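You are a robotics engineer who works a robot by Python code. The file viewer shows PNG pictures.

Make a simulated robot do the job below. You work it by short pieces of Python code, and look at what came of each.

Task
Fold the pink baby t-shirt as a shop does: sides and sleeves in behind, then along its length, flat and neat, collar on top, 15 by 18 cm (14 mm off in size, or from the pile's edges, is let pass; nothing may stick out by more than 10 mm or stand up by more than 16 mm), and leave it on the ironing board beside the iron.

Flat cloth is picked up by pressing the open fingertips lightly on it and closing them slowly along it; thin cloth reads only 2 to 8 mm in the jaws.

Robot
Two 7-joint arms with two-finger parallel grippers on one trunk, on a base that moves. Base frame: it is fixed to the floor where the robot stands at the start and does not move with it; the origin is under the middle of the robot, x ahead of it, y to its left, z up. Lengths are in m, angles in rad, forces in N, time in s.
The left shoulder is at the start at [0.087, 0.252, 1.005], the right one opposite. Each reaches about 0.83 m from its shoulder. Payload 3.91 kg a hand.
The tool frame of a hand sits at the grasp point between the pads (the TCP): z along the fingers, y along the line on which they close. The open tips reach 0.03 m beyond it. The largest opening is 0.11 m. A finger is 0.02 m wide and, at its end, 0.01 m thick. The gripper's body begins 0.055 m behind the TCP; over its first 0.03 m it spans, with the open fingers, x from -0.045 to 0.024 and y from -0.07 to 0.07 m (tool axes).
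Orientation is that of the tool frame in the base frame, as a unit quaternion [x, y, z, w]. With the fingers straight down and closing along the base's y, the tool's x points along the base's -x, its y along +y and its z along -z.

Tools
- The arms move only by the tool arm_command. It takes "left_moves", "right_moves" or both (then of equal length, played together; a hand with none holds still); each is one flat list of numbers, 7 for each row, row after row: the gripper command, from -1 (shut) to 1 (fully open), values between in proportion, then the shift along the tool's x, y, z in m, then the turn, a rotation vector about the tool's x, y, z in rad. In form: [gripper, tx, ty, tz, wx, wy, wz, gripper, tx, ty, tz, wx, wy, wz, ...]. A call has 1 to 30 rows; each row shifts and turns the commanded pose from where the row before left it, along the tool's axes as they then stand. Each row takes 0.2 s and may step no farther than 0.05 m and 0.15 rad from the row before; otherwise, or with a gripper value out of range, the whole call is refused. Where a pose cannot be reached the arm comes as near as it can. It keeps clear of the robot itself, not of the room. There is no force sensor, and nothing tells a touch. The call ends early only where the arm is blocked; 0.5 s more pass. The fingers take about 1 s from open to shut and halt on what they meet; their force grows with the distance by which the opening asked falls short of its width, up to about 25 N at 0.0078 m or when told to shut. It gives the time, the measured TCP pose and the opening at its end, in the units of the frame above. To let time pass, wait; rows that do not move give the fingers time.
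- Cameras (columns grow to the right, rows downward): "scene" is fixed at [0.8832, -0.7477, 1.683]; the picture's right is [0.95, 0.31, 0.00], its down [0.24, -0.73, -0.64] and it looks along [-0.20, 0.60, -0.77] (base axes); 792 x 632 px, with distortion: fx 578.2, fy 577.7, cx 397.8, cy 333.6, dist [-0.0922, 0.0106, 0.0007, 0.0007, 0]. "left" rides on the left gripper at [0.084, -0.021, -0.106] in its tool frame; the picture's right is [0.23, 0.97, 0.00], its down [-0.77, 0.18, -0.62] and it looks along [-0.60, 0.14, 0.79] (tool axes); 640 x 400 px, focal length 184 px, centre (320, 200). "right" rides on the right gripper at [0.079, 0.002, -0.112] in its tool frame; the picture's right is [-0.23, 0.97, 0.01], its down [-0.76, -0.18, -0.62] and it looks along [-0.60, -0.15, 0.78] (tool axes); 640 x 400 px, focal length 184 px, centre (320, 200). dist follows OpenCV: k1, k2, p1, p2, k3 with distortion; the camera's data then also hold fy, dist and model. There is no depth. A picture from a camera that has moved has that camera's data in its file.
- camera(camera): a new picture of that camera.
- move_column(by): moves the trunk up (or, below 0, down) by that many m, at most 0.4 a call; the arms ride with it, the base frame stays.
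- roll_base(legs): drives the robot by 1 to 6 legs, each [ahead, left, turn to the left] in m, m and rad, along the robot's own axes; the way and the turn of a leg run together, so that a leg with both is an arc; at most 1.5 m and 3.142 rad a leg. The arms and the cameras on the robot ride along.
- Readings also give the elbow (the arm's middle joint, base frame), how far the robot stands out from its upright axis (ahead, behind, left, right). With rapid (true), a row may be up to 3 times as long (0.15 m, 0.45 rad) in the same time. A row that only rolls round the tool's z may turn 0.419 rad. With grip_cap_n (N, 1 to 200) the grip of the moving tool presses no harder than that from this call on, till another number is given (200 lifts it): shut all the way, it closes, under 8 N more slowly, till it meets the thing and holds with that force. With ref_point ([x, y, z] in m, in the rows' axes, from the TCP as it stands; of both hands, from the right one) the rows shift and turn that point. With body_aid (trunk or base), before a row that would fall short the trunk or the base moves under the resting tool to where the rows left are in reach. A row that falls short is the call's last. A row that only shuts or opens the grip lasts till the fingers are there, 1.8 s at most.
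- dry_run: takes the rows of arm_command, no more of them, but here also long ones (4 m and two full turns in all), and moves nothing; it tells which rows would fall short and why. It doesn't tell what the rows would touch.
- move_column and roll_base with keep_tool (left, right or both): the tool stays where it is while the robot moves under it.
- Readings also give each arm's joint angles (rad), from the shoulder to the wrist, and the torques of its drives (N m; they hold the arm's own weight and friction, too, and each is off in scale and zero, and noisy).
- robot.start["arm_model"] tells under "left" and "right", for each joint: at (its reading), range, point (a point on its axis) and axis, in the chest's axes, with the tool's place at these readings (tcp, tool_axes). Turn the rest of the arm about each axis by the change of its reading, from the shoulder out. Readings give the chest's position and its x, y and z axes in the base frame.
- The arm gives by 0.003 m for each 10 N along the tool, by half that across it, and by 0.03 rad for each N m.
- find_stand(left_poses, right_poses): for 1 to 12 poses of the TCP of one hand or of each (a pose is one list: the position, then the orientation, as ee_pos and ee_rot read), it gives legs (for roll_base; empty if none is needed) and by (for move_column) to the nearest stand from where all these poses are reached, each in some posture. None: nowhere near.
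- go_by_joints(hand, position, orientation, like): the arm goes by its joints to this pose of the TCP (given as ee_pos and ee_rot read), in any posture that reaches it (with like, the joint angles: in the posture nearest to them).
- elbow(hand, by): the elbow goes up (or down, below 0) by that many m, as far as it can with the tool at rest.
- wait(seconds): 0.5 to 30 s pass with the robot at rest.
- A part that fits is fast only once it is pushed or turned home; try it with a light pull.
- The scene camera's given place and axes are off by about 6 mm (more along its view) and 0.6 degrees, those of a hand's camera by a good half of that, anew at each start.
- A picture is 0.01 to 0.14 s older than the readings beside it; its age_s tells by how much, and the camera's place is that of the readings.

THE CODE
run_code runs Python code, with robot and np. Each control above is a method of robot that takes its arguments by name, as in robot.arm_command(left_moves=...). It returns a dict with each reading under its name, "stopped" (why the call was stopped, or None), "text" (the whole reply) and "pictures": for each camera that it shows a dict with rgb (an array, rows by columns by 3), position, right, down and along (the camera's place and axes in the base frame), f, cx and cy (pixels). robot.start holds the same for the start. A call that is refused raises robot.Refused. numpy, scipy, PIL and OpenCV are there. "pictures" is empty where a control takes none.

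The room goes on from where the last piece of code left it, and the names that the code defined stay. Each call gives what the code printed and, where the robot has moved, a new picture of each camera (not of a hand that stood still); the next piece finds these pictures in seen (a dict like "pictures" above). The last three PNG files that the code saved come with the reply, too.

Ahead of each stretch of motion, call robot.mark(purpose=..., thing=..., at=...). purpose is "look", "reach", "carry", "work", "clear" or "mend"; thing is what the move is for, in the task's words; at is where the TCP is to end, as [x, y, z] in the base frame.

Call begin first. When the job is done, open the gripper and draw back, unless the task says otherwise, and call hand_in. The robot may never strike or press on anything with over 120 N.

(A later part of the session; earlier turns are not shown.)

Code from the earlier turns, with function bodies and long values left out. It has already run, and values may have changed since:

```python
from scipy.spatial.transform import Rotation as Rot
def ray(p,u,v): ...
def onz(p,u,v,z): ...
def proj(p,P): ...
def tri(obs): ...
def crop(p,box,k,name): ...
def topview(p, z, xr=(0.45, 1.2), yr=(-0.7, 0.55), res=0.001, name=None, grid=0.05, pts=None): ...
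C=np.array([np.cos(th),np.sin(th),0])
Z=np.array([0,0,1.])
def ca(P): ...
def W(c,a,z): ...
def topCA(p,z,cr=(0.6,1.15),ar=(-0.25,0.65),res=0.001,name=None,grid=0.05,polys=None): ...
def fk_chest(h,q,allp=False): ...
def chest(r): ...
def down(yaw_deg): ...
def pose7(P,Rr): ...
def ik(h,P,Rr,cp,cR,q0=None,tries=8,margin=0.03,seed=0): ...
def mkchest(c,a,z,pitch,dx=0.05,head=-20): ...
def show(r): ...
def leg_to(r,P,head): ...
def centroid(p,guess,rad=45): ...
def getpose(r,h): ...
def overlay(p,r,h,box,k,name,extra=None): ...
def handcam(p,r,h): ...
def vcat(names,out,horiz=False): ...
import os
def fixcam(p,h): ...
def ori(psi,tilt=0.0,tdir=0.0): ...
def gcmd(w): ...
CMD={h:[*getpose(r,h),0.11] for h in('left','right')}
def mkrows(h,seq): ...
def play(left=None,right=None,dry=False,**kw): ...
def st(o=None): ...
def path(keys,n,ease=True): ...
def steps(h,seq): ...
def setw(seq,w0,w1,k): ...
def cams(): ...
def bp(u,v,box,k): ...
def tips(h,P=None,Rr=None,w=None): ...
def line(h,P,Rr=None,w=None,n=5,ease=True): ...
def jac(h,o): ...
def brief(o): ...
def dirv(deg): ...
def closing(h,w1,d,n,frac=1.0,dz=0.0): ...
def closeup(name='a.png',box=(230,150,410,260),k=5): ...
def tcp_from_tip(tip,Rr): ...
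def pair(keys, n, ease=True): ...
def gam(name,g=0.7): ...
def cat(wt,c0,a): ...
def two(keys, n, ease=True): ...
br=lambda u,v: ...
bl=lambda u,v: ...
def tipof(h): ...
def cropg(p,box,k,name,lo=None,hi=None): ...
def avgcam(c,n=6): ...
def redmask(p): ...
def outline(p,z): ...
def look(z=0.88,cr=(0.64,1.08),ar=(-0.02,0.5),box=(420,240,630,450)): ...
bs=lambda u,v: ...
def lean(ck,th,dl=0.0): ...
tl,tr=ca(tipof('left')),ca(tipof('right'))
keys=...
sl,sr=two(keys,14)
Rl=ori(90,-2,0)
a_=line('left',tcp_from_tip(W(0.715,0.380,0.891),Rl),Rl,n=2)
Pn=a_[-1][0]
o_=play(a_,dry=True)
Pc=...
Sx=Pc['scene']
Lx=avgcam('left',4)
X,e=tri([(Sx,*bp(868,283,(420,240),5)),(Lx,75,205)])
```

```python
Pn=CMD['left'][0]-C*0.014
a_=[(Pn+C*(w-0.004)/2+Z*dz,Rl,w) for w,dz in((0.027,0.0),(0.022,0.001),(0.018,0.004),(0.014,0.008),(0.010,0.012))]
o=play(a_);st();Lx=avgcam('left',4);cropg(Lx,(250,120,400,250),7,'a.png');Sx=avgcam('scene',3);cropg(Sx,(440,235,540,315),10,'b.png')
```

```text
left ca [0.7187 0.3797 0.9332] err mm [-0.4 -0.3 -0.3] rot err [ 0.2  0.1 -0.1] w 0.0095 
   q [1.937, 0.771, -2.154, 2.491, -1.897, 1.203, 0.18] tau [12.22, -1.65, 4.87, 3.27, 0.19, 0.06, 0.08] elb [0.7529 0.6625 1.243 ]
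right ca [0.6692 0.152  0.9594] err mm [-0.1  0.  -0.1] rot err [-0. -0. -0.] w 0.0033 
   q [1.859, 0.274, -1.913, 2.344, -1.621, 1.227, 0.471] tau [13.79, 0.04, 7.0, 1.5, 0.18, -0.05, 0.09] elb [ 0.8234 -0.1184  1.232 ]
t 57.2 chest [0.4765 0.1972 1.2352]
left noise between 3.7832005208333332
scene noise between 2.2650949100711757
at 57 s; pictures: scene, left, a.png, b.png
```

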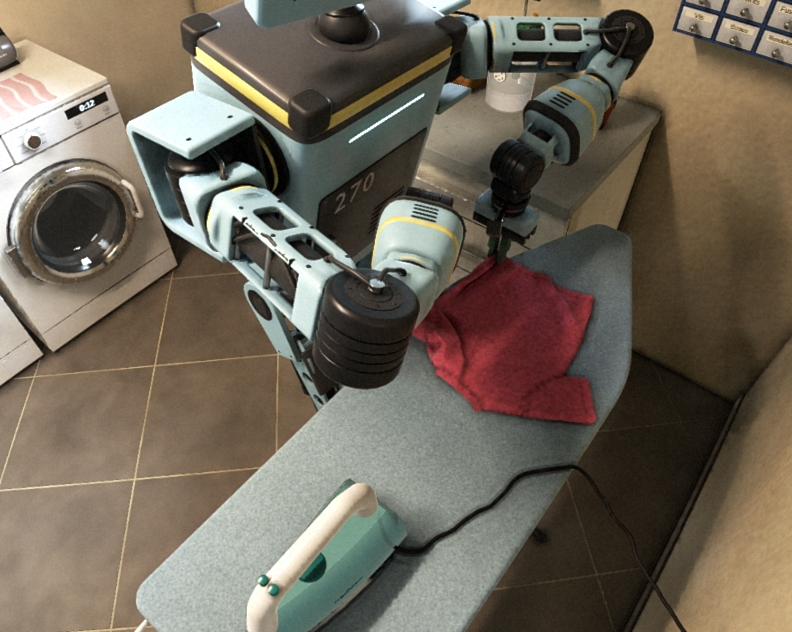

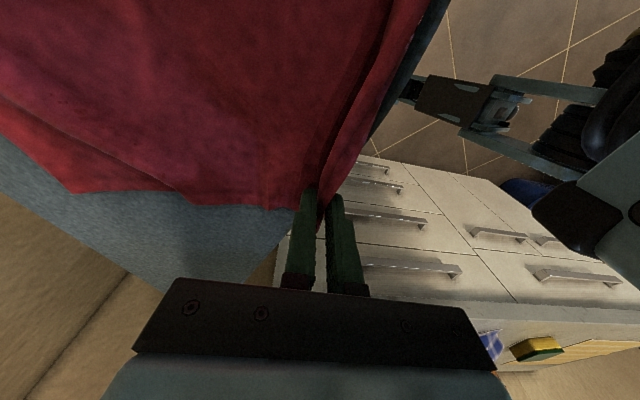

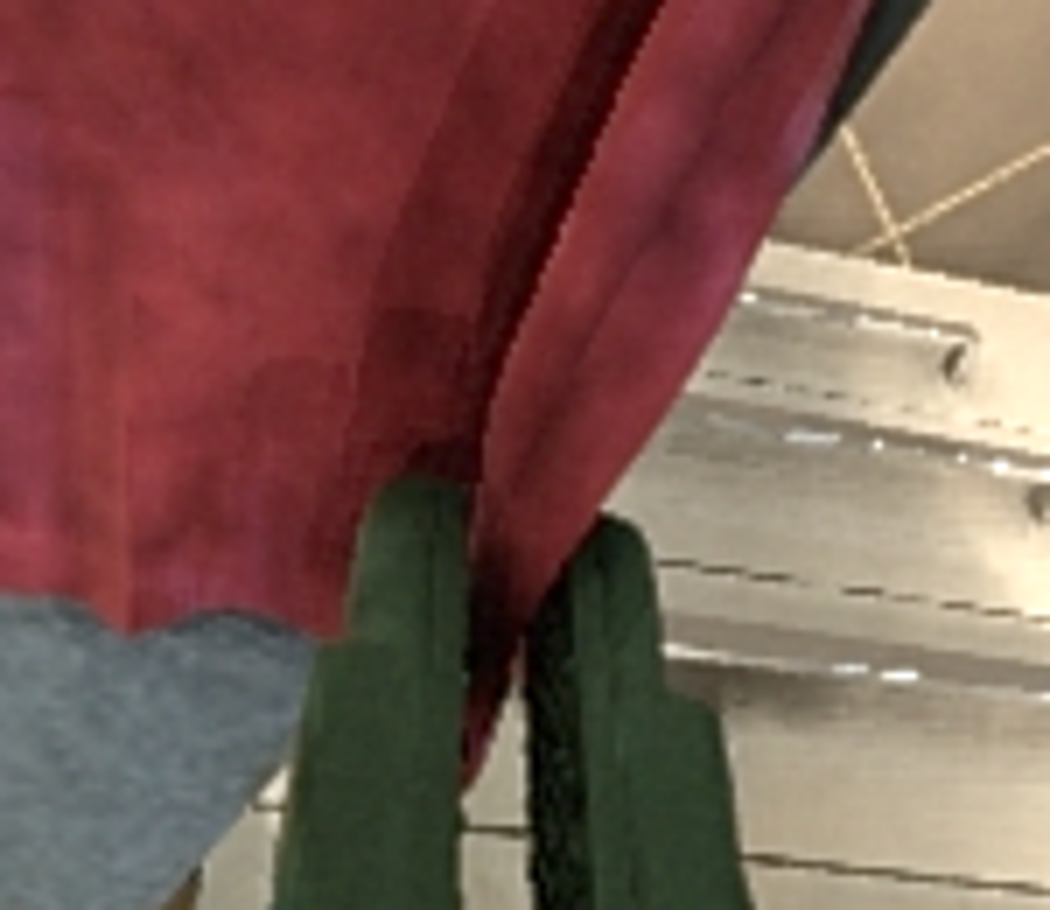

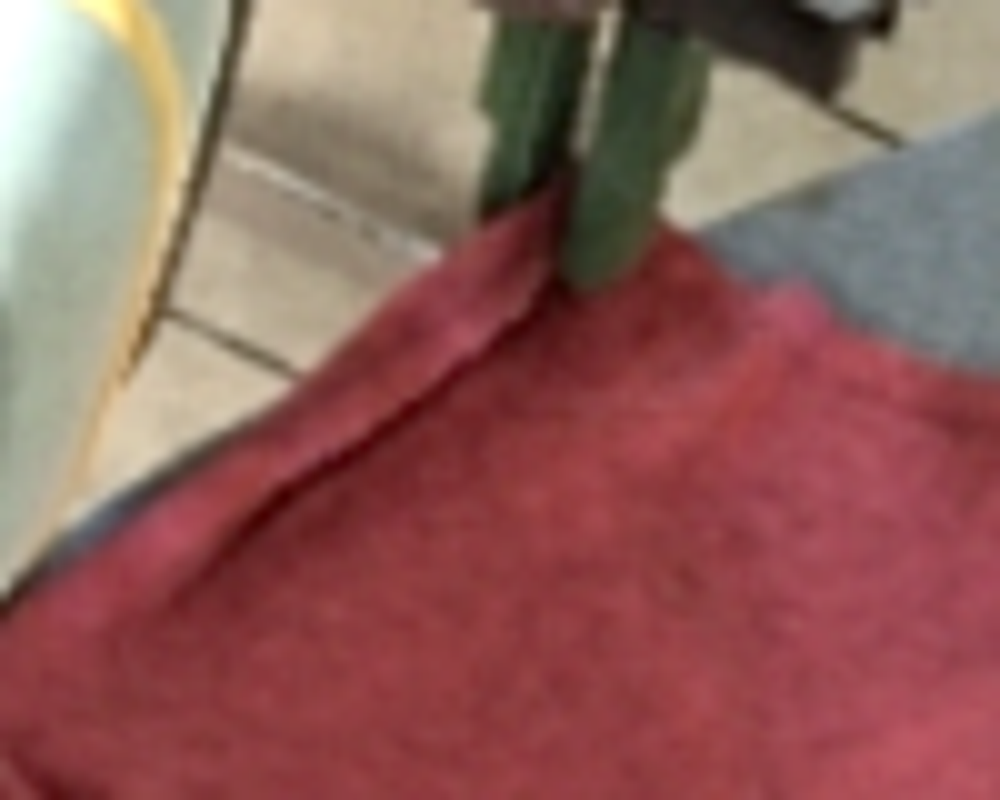

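```python
a_=[(Pn+C*0.001+Z*0.014,Rl,0.005),(Pn+Z*0.014,Rl,0.0),(Pn+Z*0.014,Rl,0.0)]
o=play(a_);st();Lx=avgcam('left',4);cropg(Lx,(250,120,400,250),7,'a.png');Sx=avgcam('scene',3);cropg(Sx,(440,235,540,315),10,'b.png')
```

```text
left ca [0.7164 0.3796 0.9357] err mm [ 0.3 -0.4  0.2] rot err [ 0.2  0.1 -0.1] w 0.0033 
   q [1.941, 0.773, -2.152, 2.501, -1.894, 1.206, 0.187] tau [11.83, -1.24, 4.43, 3.54, 0.09, 0.02, 0.01] elb [0.753  0.6624 1.244 ]
right ca [0.6692 0.152  0.9594] err mm [-0.1  0.  -0.1] rot err [-0. -0. -0.] w 0.0033 
   q [1.859, 0.274, -1.913, 2.344, -1.621, 1.227, 0.471] tau [13.27, 0.36, 6.4, 1.11, 0.15, -0.18, 0.02] elb [ 0.8234 -0.1184  1.232 ]
t 62.7 chest [0.4766 0.1971 1.2352]
left noise between 4.1363828125
scene noise between 2.264737299151856
at 63 s; pictures: scene, left, a.png, b.png
```

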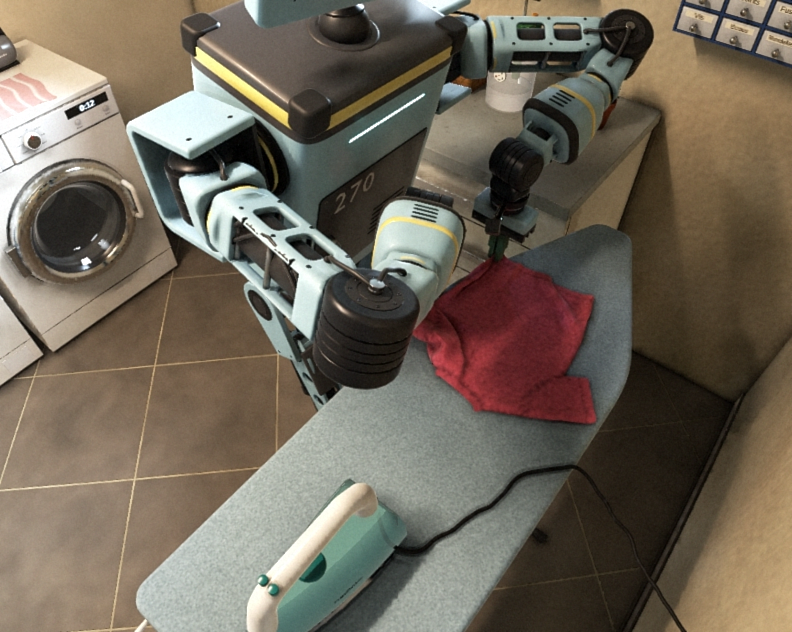

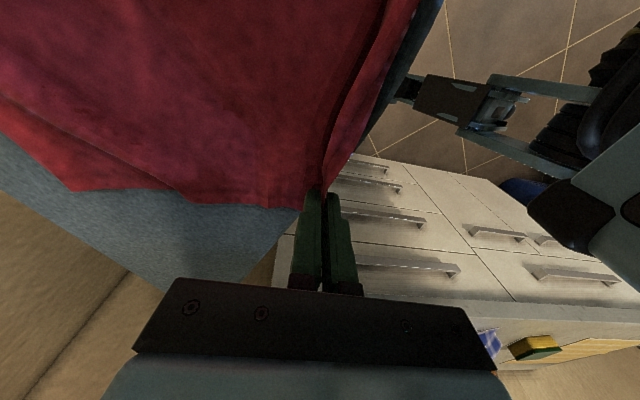

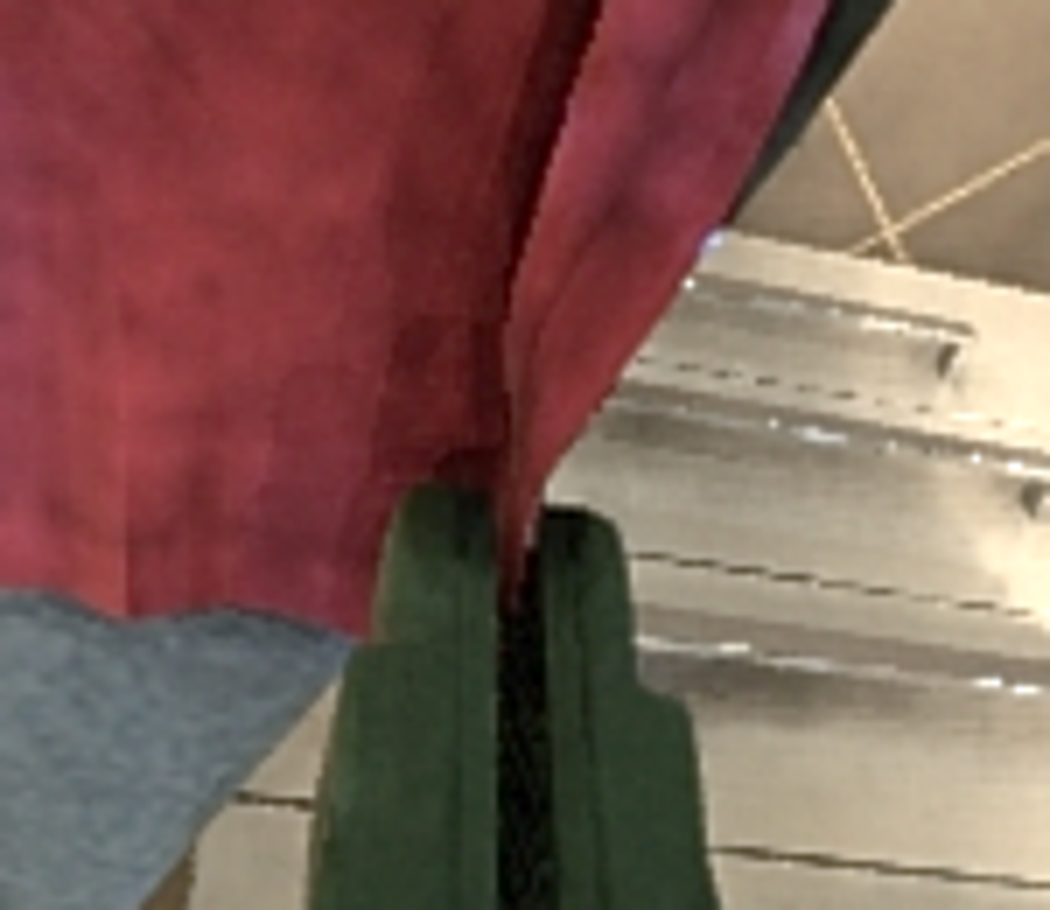

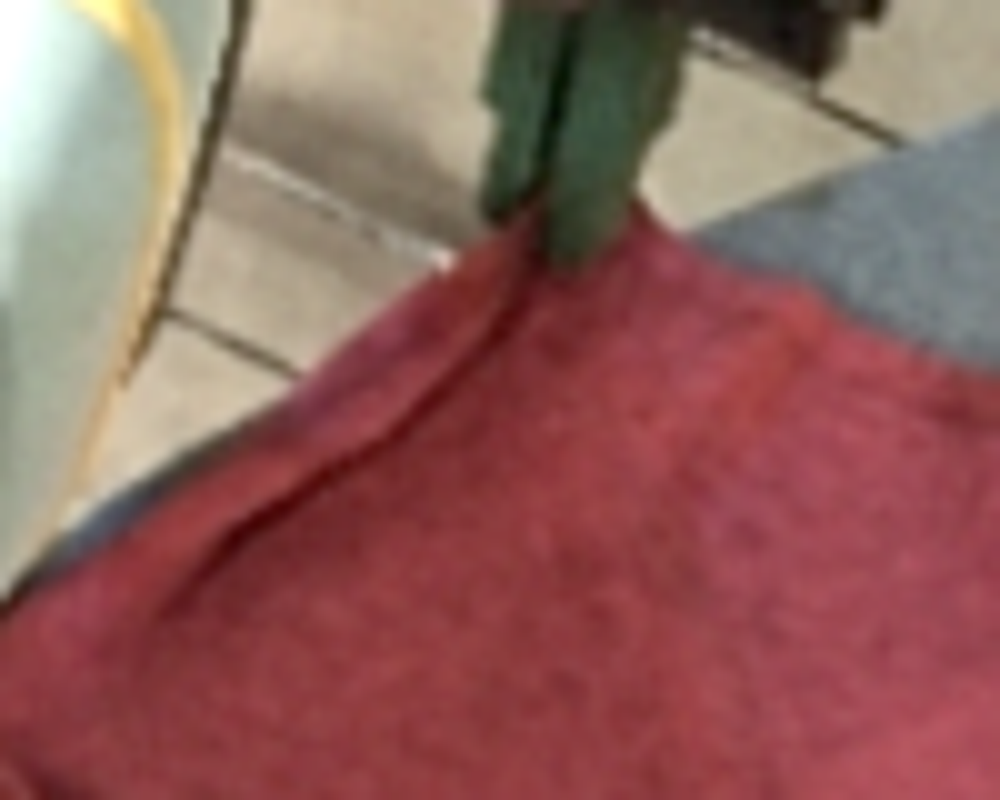

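```python
tl,tr=ca(tipof('left')),ca(tipof('right'))
keys=[[0,tl[0],tl[2],tr[0],tr[2],tl[1],tr[1],-2,-10],[1,0.694,0.890,0.648,0.903,0.381,0.153,-12,-12]]
sl,sr=two(keys,5)
o_=play(sl,sr,dry=True)
if 'every row' in o_['text']:
    robot.mark(purpose='work',thing='pink baby t-shirt (draw the near side flat)',at=list(sr[-1][0]))
    o=play(sl,sr);st();Pc=look();cropg(Pc['right'],(280,0,640,260),3,'c.png')
```

```text
every row is in reach
left ca [0.6999 0.3807 0.9199] err mm [-0.3 -0.3  0.6] rot err [ 0.   0.  -0.1] w 0.0031 
   q [1.913, 0.764, -2.175, 2.429, -1.733, 1.152, 0.063] tau [12.12, -1.72, 4.58, 4.05, 0.28, -0.04, 0.05] elb [0.7555 0.6612 1.2341]
right ca [0.6542 0.1533 0.932 ] err mm [-0.   0.3 -0.3] rot err [-0.2 -0.3  0. ] w 0.0033 
   q [1.794, 0.248, -1.965, 2.334, -1.691, 1.204, 0.501] tau [12.84, -0.01, 7.14, 2.23, 0.27, -0.17, -0.03] elb [ 0.8247 -0.1108  1.207 ]
t 64.2 chest [0.4772 0.1968 1.2344]
scene noise between 2.2707014767932487
at 64 s; pictures: scene, right, left, a.png, b.png, c.png
```

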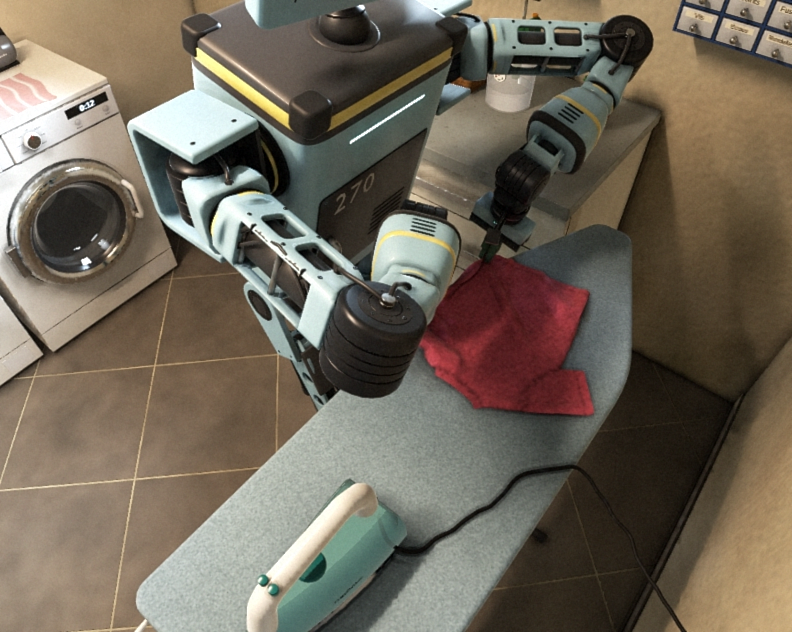

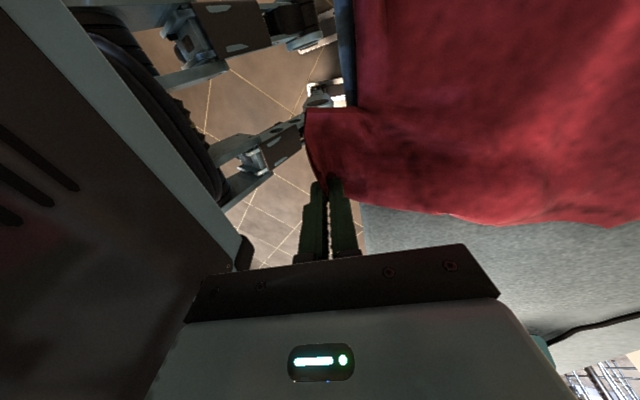

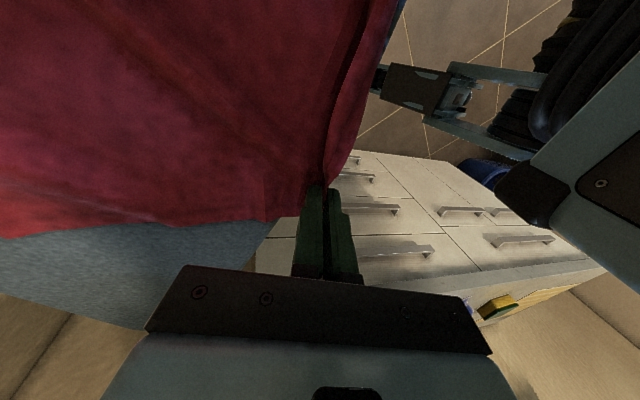

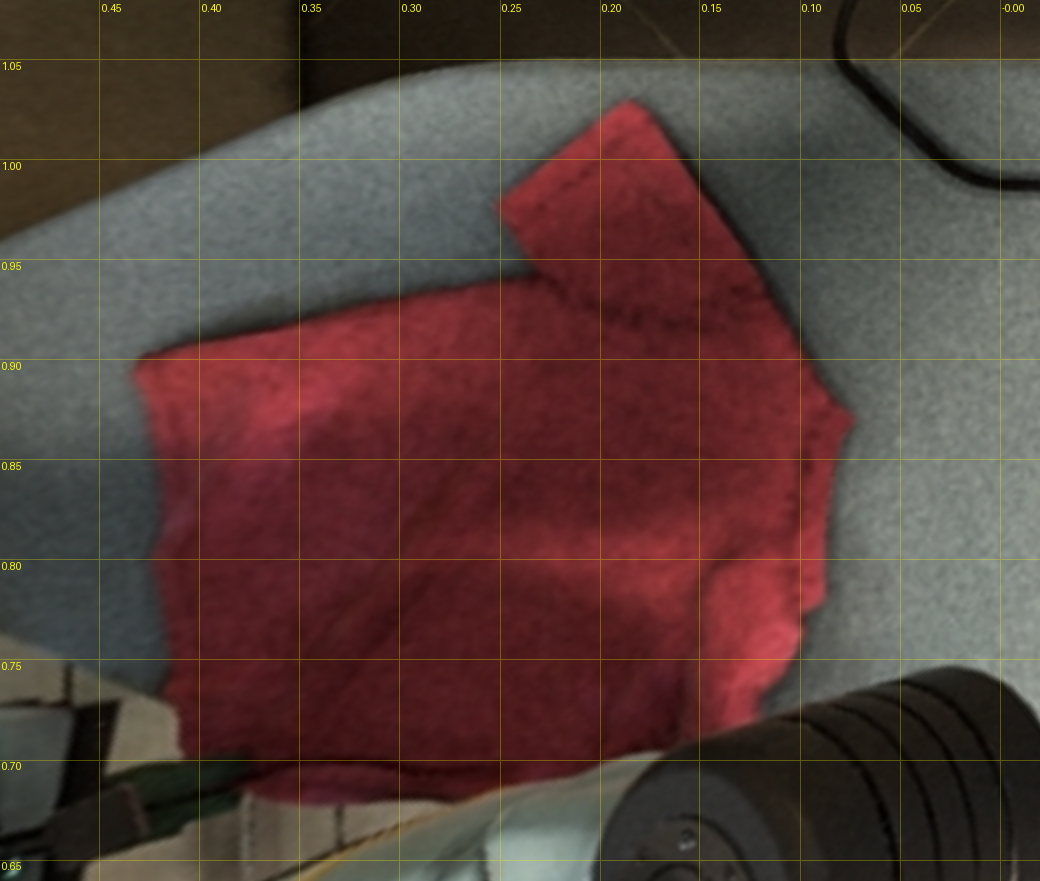

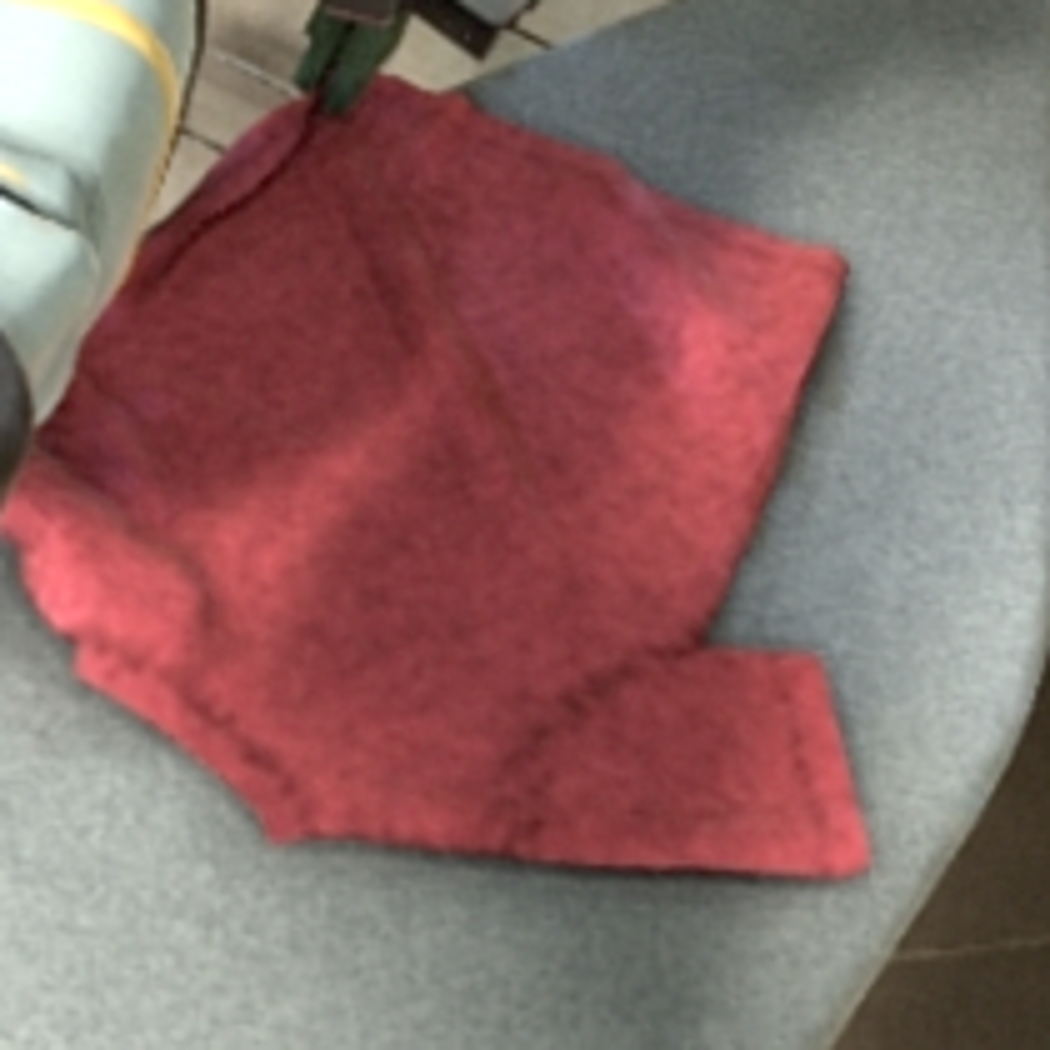

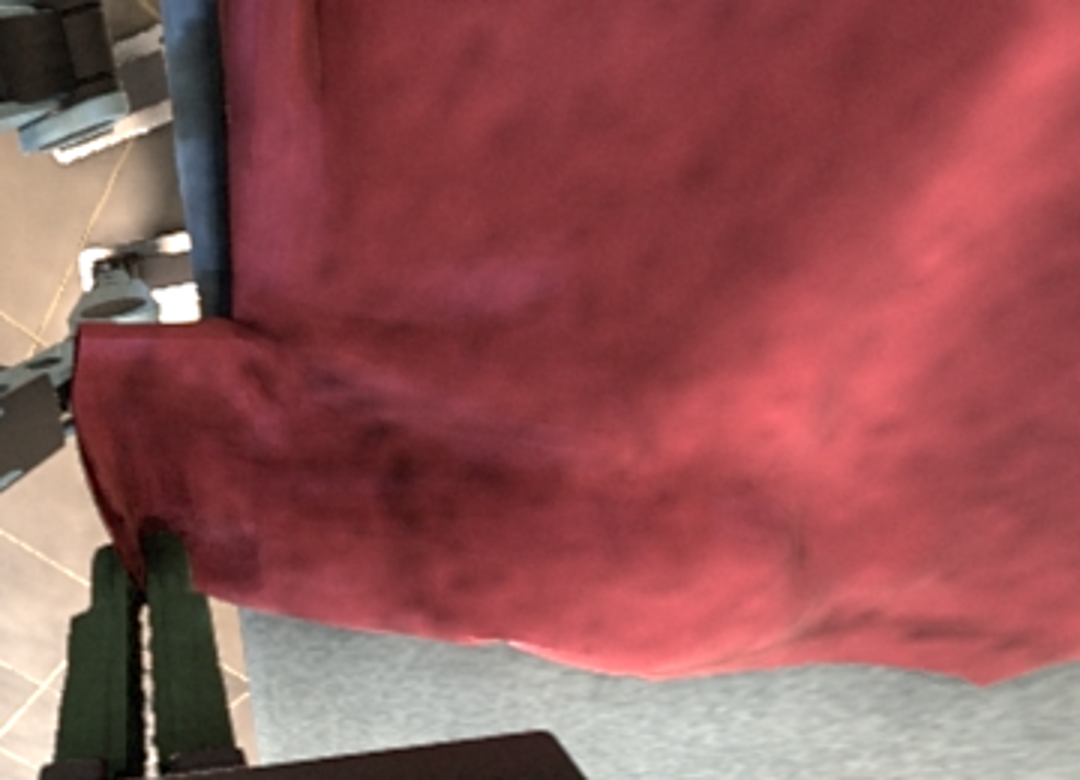

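```python
def arc(h,cf,l,a1,zb,zend,tilt0,tilt1,n,sgn=1,loss=0.006,psi=None):
    t0=ca(tipof(h));th0=np.arctan2(t0[2]-zb,sgn*(cf-t0[0]));r0=np.hypot(t0[2]-zb,cf-t0[0])
    th1=np.pi-np.arcsin((zend-zb)/(l-loss));out=[]
    u=np.arange(1,n+1)/n;u=0.5*u+0.5*(0.5-0.5*np.cos(np.pi*u))
    for x in u:
        th=th0+(th1-th0)*x
        rr=l*(1-(0.07 if th<np.pi/2 else 0.02)*np.sin(2*th)**2)-loss*np.clip((th-np.pi/4)/(np.pi*0.7),0,1)+(r0-l)*max(0,1-4*x)
        Rr=ori(psi if psi is not None else (90 if h=='left' else -90),tilt0+(tilt1-tilt0)*x,0)
        out.append((tcp_from_tip(W(cf-sgn*rr*np.cos(th),t0[1]+(a1-t0[1])*x,zb+rr*np.sin(th)),Rr),Rr,0.0))
    return out
sl=arc('left',0.735,0.040,0.383,0.887,0.900,-12,-38,18)
sr=arc('right',0.742,0.097,0.159,0.883,0.897,-12,-38,18)
for i in(0,4,8,12,17):print(ca(sl[i][0]+sl[i][1].apply([0,0,.03])),ca(sr[i][0]+sr[i][1].apply([0,0,.03])))
o_=play(sl,sr,dry=True)
if 'every row' in o_['text']:
    robot.mark(purpose='work',thing='pink baby t-shirt (fold the near side and sleeve in)',at=list(sr[-1][0]))
    o=play(sl,sr);st();Pc=look();cropg(Pc['right'],(180,0,540,260),3,'c.png')
```

```text
[0.6948 0.3811 0.8934] [0.652  0.1532 0.9106]
[0.706  0.3815 0.9106] [0.6821 0.1544 0.9503]
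[0.729  0.382  0.9245] [0.7446 0.156  0.9777]
[0.7542 0.3825 0.9171] [0.806  0.1576 0.9474]
[0.7666 0.383  0.9001] [0.8317 0.159  0.897 ]
every row is in reach
left ca [0.7853 0.3825 0.9242] err mm [ 0.2 -0.5  0.5] rot err [ 0.1  0.1 -0.2] w 0.0031 
   q [1.831, 0.642, -2.061, 1.824, -1.072, 1.407, -0.562] tau [15.81, -1.42, 6.23, 2.06, 0.62, 0.34, 0.03] elb [0.7799 0.6264 1.2171]
right ca [0.8493 0.1597 0.9202] err mm [-0.9  0.7 -0.4] rot err [-0.   0.  -0.1] w 0.0033 
   q [1.649, 0.208, -1.805, 1.328, -1.082, 1.574, -0.508] tau [18.1, -0.23, 7.16, 0.52, 0.64, 0.22, -0.02] elb [ 0.8212 -0.0958  1.164 ]
t 68.3 chest [0.477  0.1969 1.2346]
scene noise between 2.273306642373098
at 68 s; pictures: scene, right, left, a.png, b.png, c.png
```

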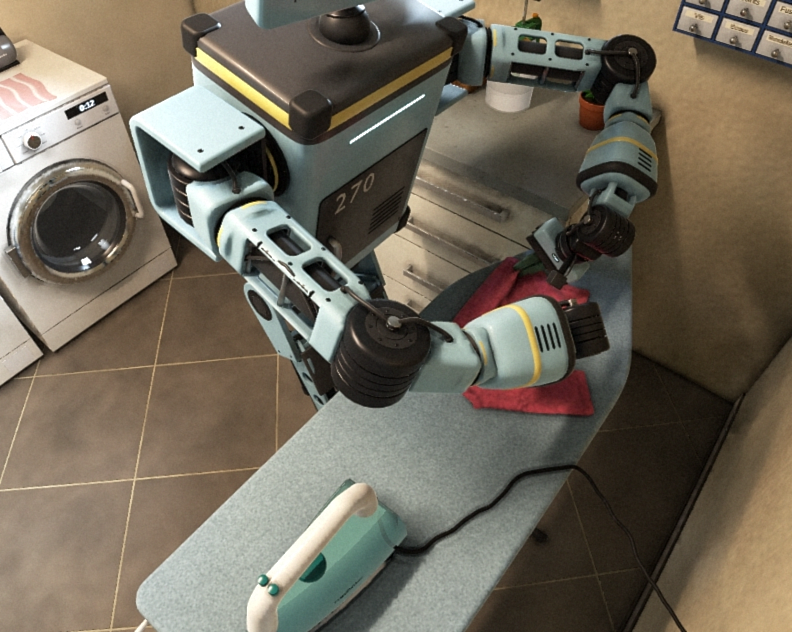

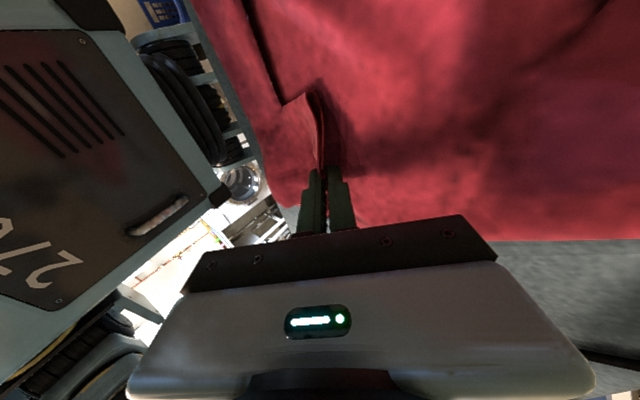

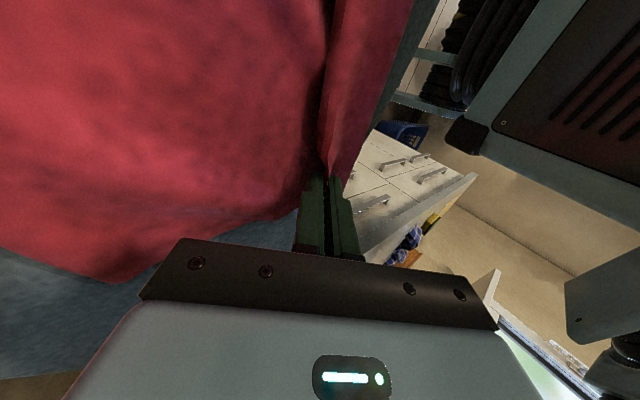

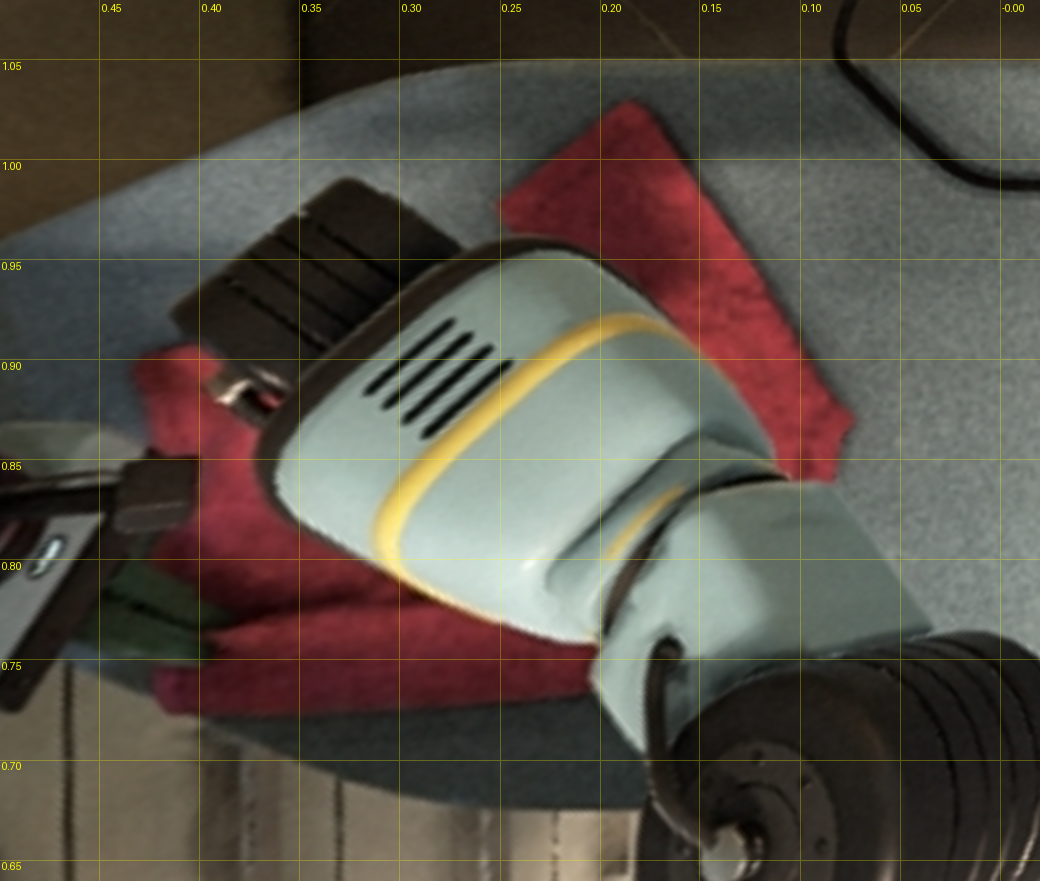

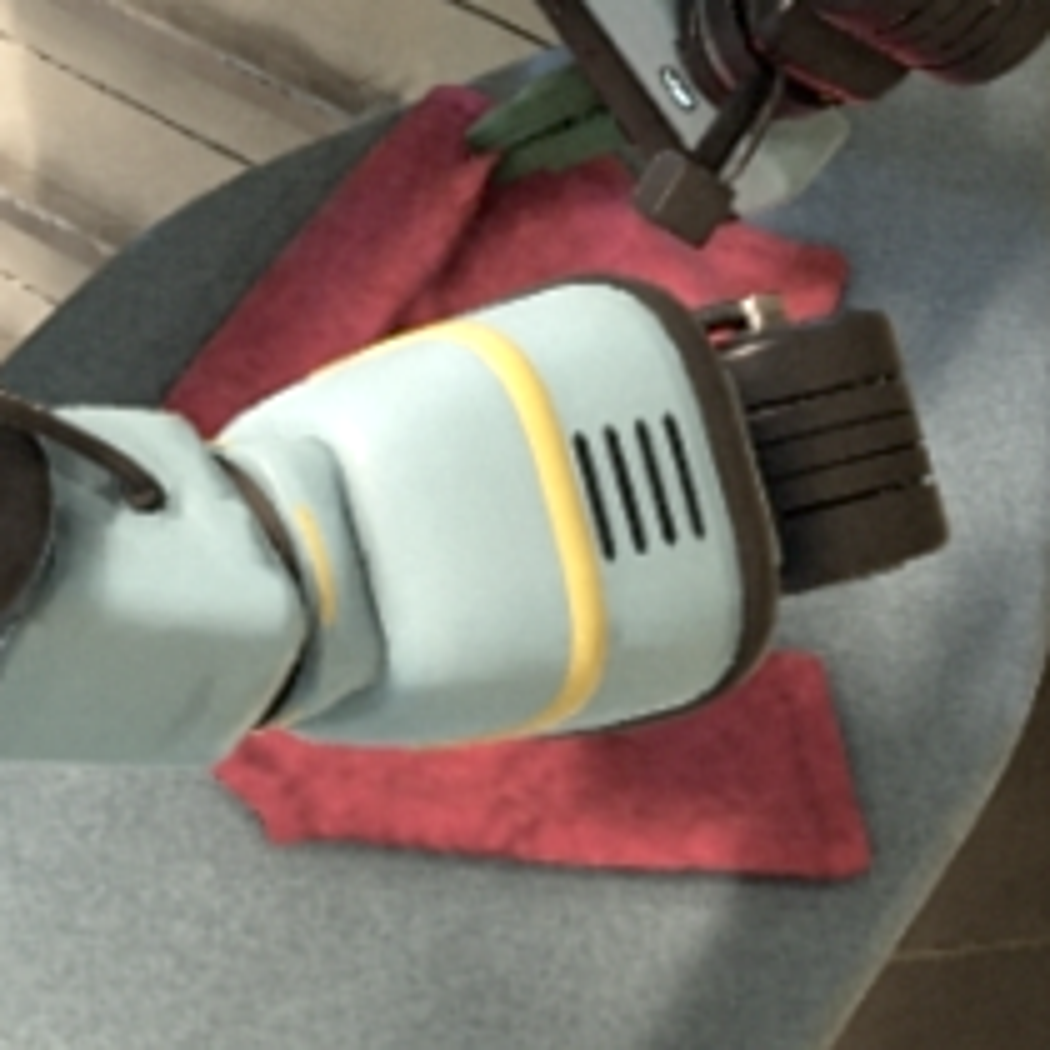

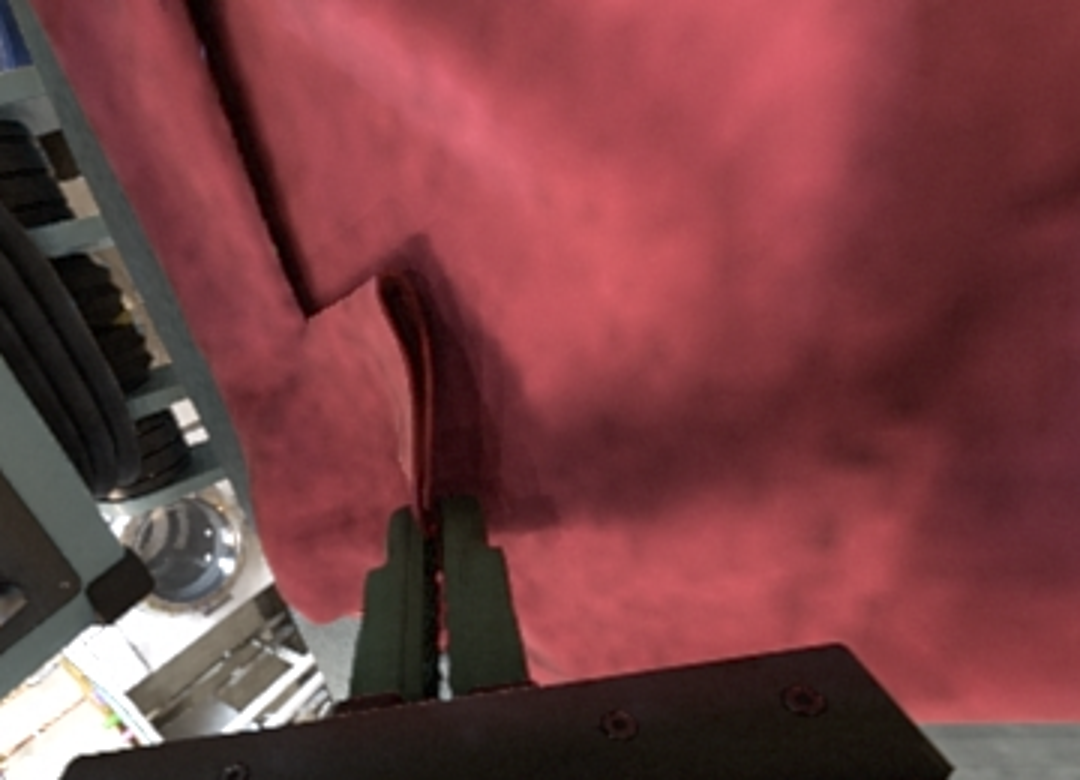

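```python
Rx,Lx,Sx=Pc['right'],Pc['left'],Pc['scene']
print([tuple(ca(onz(Rx,*bp(u,v,(180,0),3),0.889))[:2]) for u,v in((45,25),(130,190),(215,385),(250,480),(272,580),(315,622),(360,610))])
print('pit',ca(onz(Rx,*bp(308,317,(180,0),3),0.892)))
topCA(Rx,0.889,cr=(0.68,1.0),ar=(0.04,0.30),res=0.0005,name='a1.png',grid=0.02);topCA(Lx,0.892,cr=(0.68,1.0),ar=(0.24,0.48),res=0.0005,name='a2.png',grid=0.02)
vcat(['a2.png','a1.png'],'a.png',True);os.remove('a1.png');os.remove('a2.png');gam('a.png')
cropg(avgcam('left',4),(0,100,420,320),3,'b.png')
```

```text
[(np.float64(0.7259), np.float64(0.293)), (np.float64(0.7315), np.float64(0.2559)), (np.float64(0.7302), np.float64(0.1977)), (np.float64(0.7244), np.float64(0.1586)), (np.float64(0.7021), np.float64(0.1005)), (np.float64(0.7246), np.float64(0.0802)), (np.float64(0.7655), np.float64(0.1014))]
pit [0.7969 0.2172 0.892 ]
left noise between 12.915653645833334
at 68 s; pictures: a.png, b.png
```

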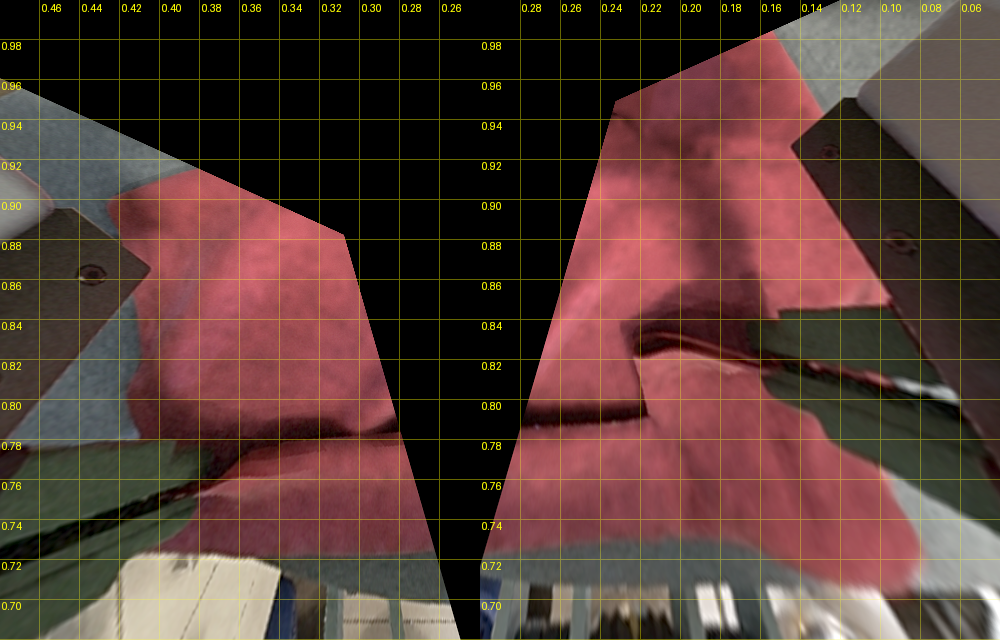

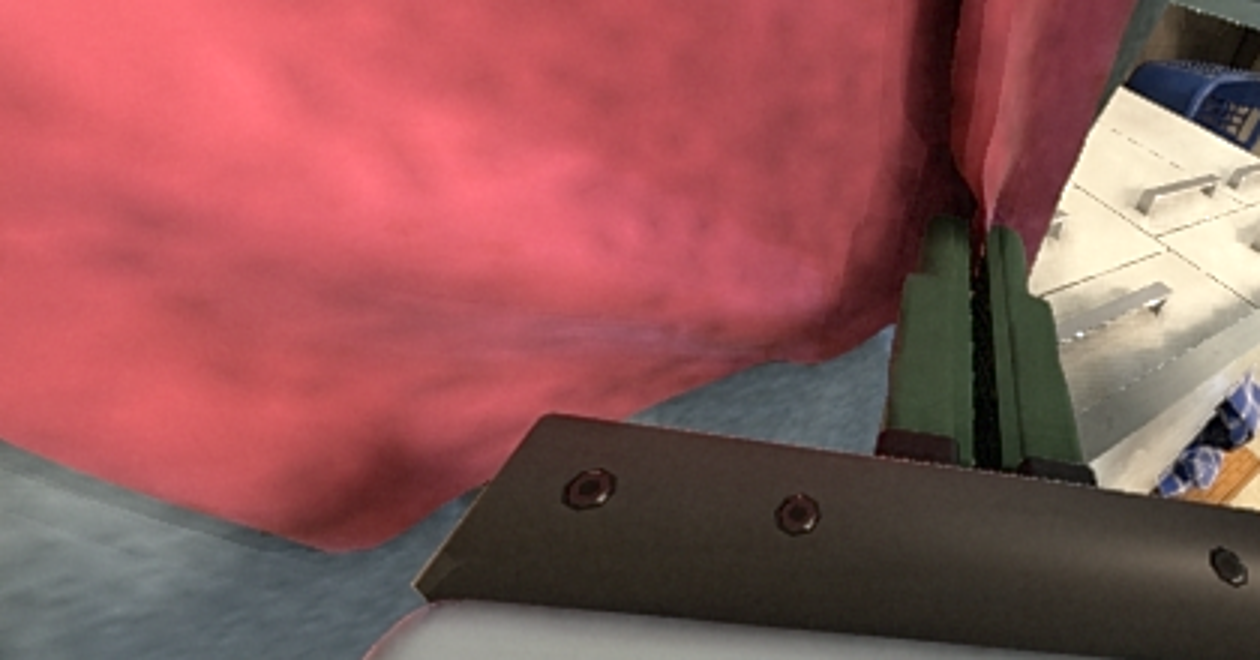

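```python
def release(h,d,w=0.028,slide=0.04,rise=0.004,pull=0.0):
    P,Rr,_=CMD[h];y=Rr.apply([0,1,0]);y=y*np.sign(y[2])
    P=P+d*pull
    out=[(P,Rr,0.0)]
    for ww in(0.010,0.019,w): out.append((P+y*(ww-0.003)/2+Z*0.001,Rr,ww))
    P1_=out[-1][0]
    for u in(0.15,0.38,0.66,1.0): out.append((P1_+d*slide*u+Z*rise*u,Rr,w))
    return out
def cont(seq,P,Rr,w,n,lift=0.0):
    """append an eased move to a sequence; lift bows the path upward"""
    P0_,R0_,w0=seq[-1];u=np.arange(1,n+1)/n;u=0.6*u+0.4*(0.5-0.5*np.cos(np.pi*u));rv=(Rr*R0_.inv()).as_rotvec()
    return seq+[(P0_+(np.array(P)-P0_)*x+Z*lift*np.sin(np.pi*x**0.7),Rot.from_rotvec(rv*x)*R0_,w) for x in u]
sl=release('left',C,slide=0.025,pull=0.003);sr=release('right',C,slide=0.042,pull=0.005)
sl=cont(sl,W(0.895,0.39,0.985),ori(90),0.045,10,0.02);sr=cont(sr,W(0.75,0.085,0.985),ori(-90),0.045,10,0.025)
print(steps('left',sl),steps('right',sr))
o_=play(sl,sr,dry=True)
if 'every row' in o_['text']:
    robot.mark(purpose='clear',thing='pink baby t-shirt (let the first flap go)',at=list(sr[7][0]))
    o=play(sl[:8],sr[:8])
    robot.mark(purpose='reach',thing='pink baby t-shirt (near shoulder and far hem corner)',at=list(sr[-1][0]))
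    o=play(sl[8:],sr[8:]);st();Pc=look();cropg(avgcam('right',3),(200,0,560,260),3,'c.png')
```

```text
(np.float64(0.0143), np.float64(0.081)) (np.float64(0.0196), np.float64(0.081))
every row is in reach
left ca [0.8953 0.3893 0.9854] err mm [ 0.3 -0.7  0.4] rot err [0.1 0.3 0. ] w 0.0451 
   q [2.058, 0.723, -2.025, 1.962, -1.515, 1.23, -0.377] tau [16.67, -1.76, 6.69, 1.0, 0.15, 0.11, 0.09] elb [0.7612 0.6475 1.277 ]
right ca [0.7501 0.085  0.9846] err mm [ 0.1 -0.  -0.4] rot err [0.  0.2 0. ] w 0.0453 
   q [1.972, 0.56, -1.918, 2.379, -1.681, 1.297, 0.237] tau [14.06, 0.34, 6.76, 0.6, 0.1, 0.05, -0.02] elb [ 0.7912 -0.209   1.2609]
t 72.9 chest [0.4774 0.197  1.2337]
scene noise between 2.261729238588416
right noise between 4.959740885416666
at 73 s; pictures: scene, right, left, a.png, b.png, c.png
```

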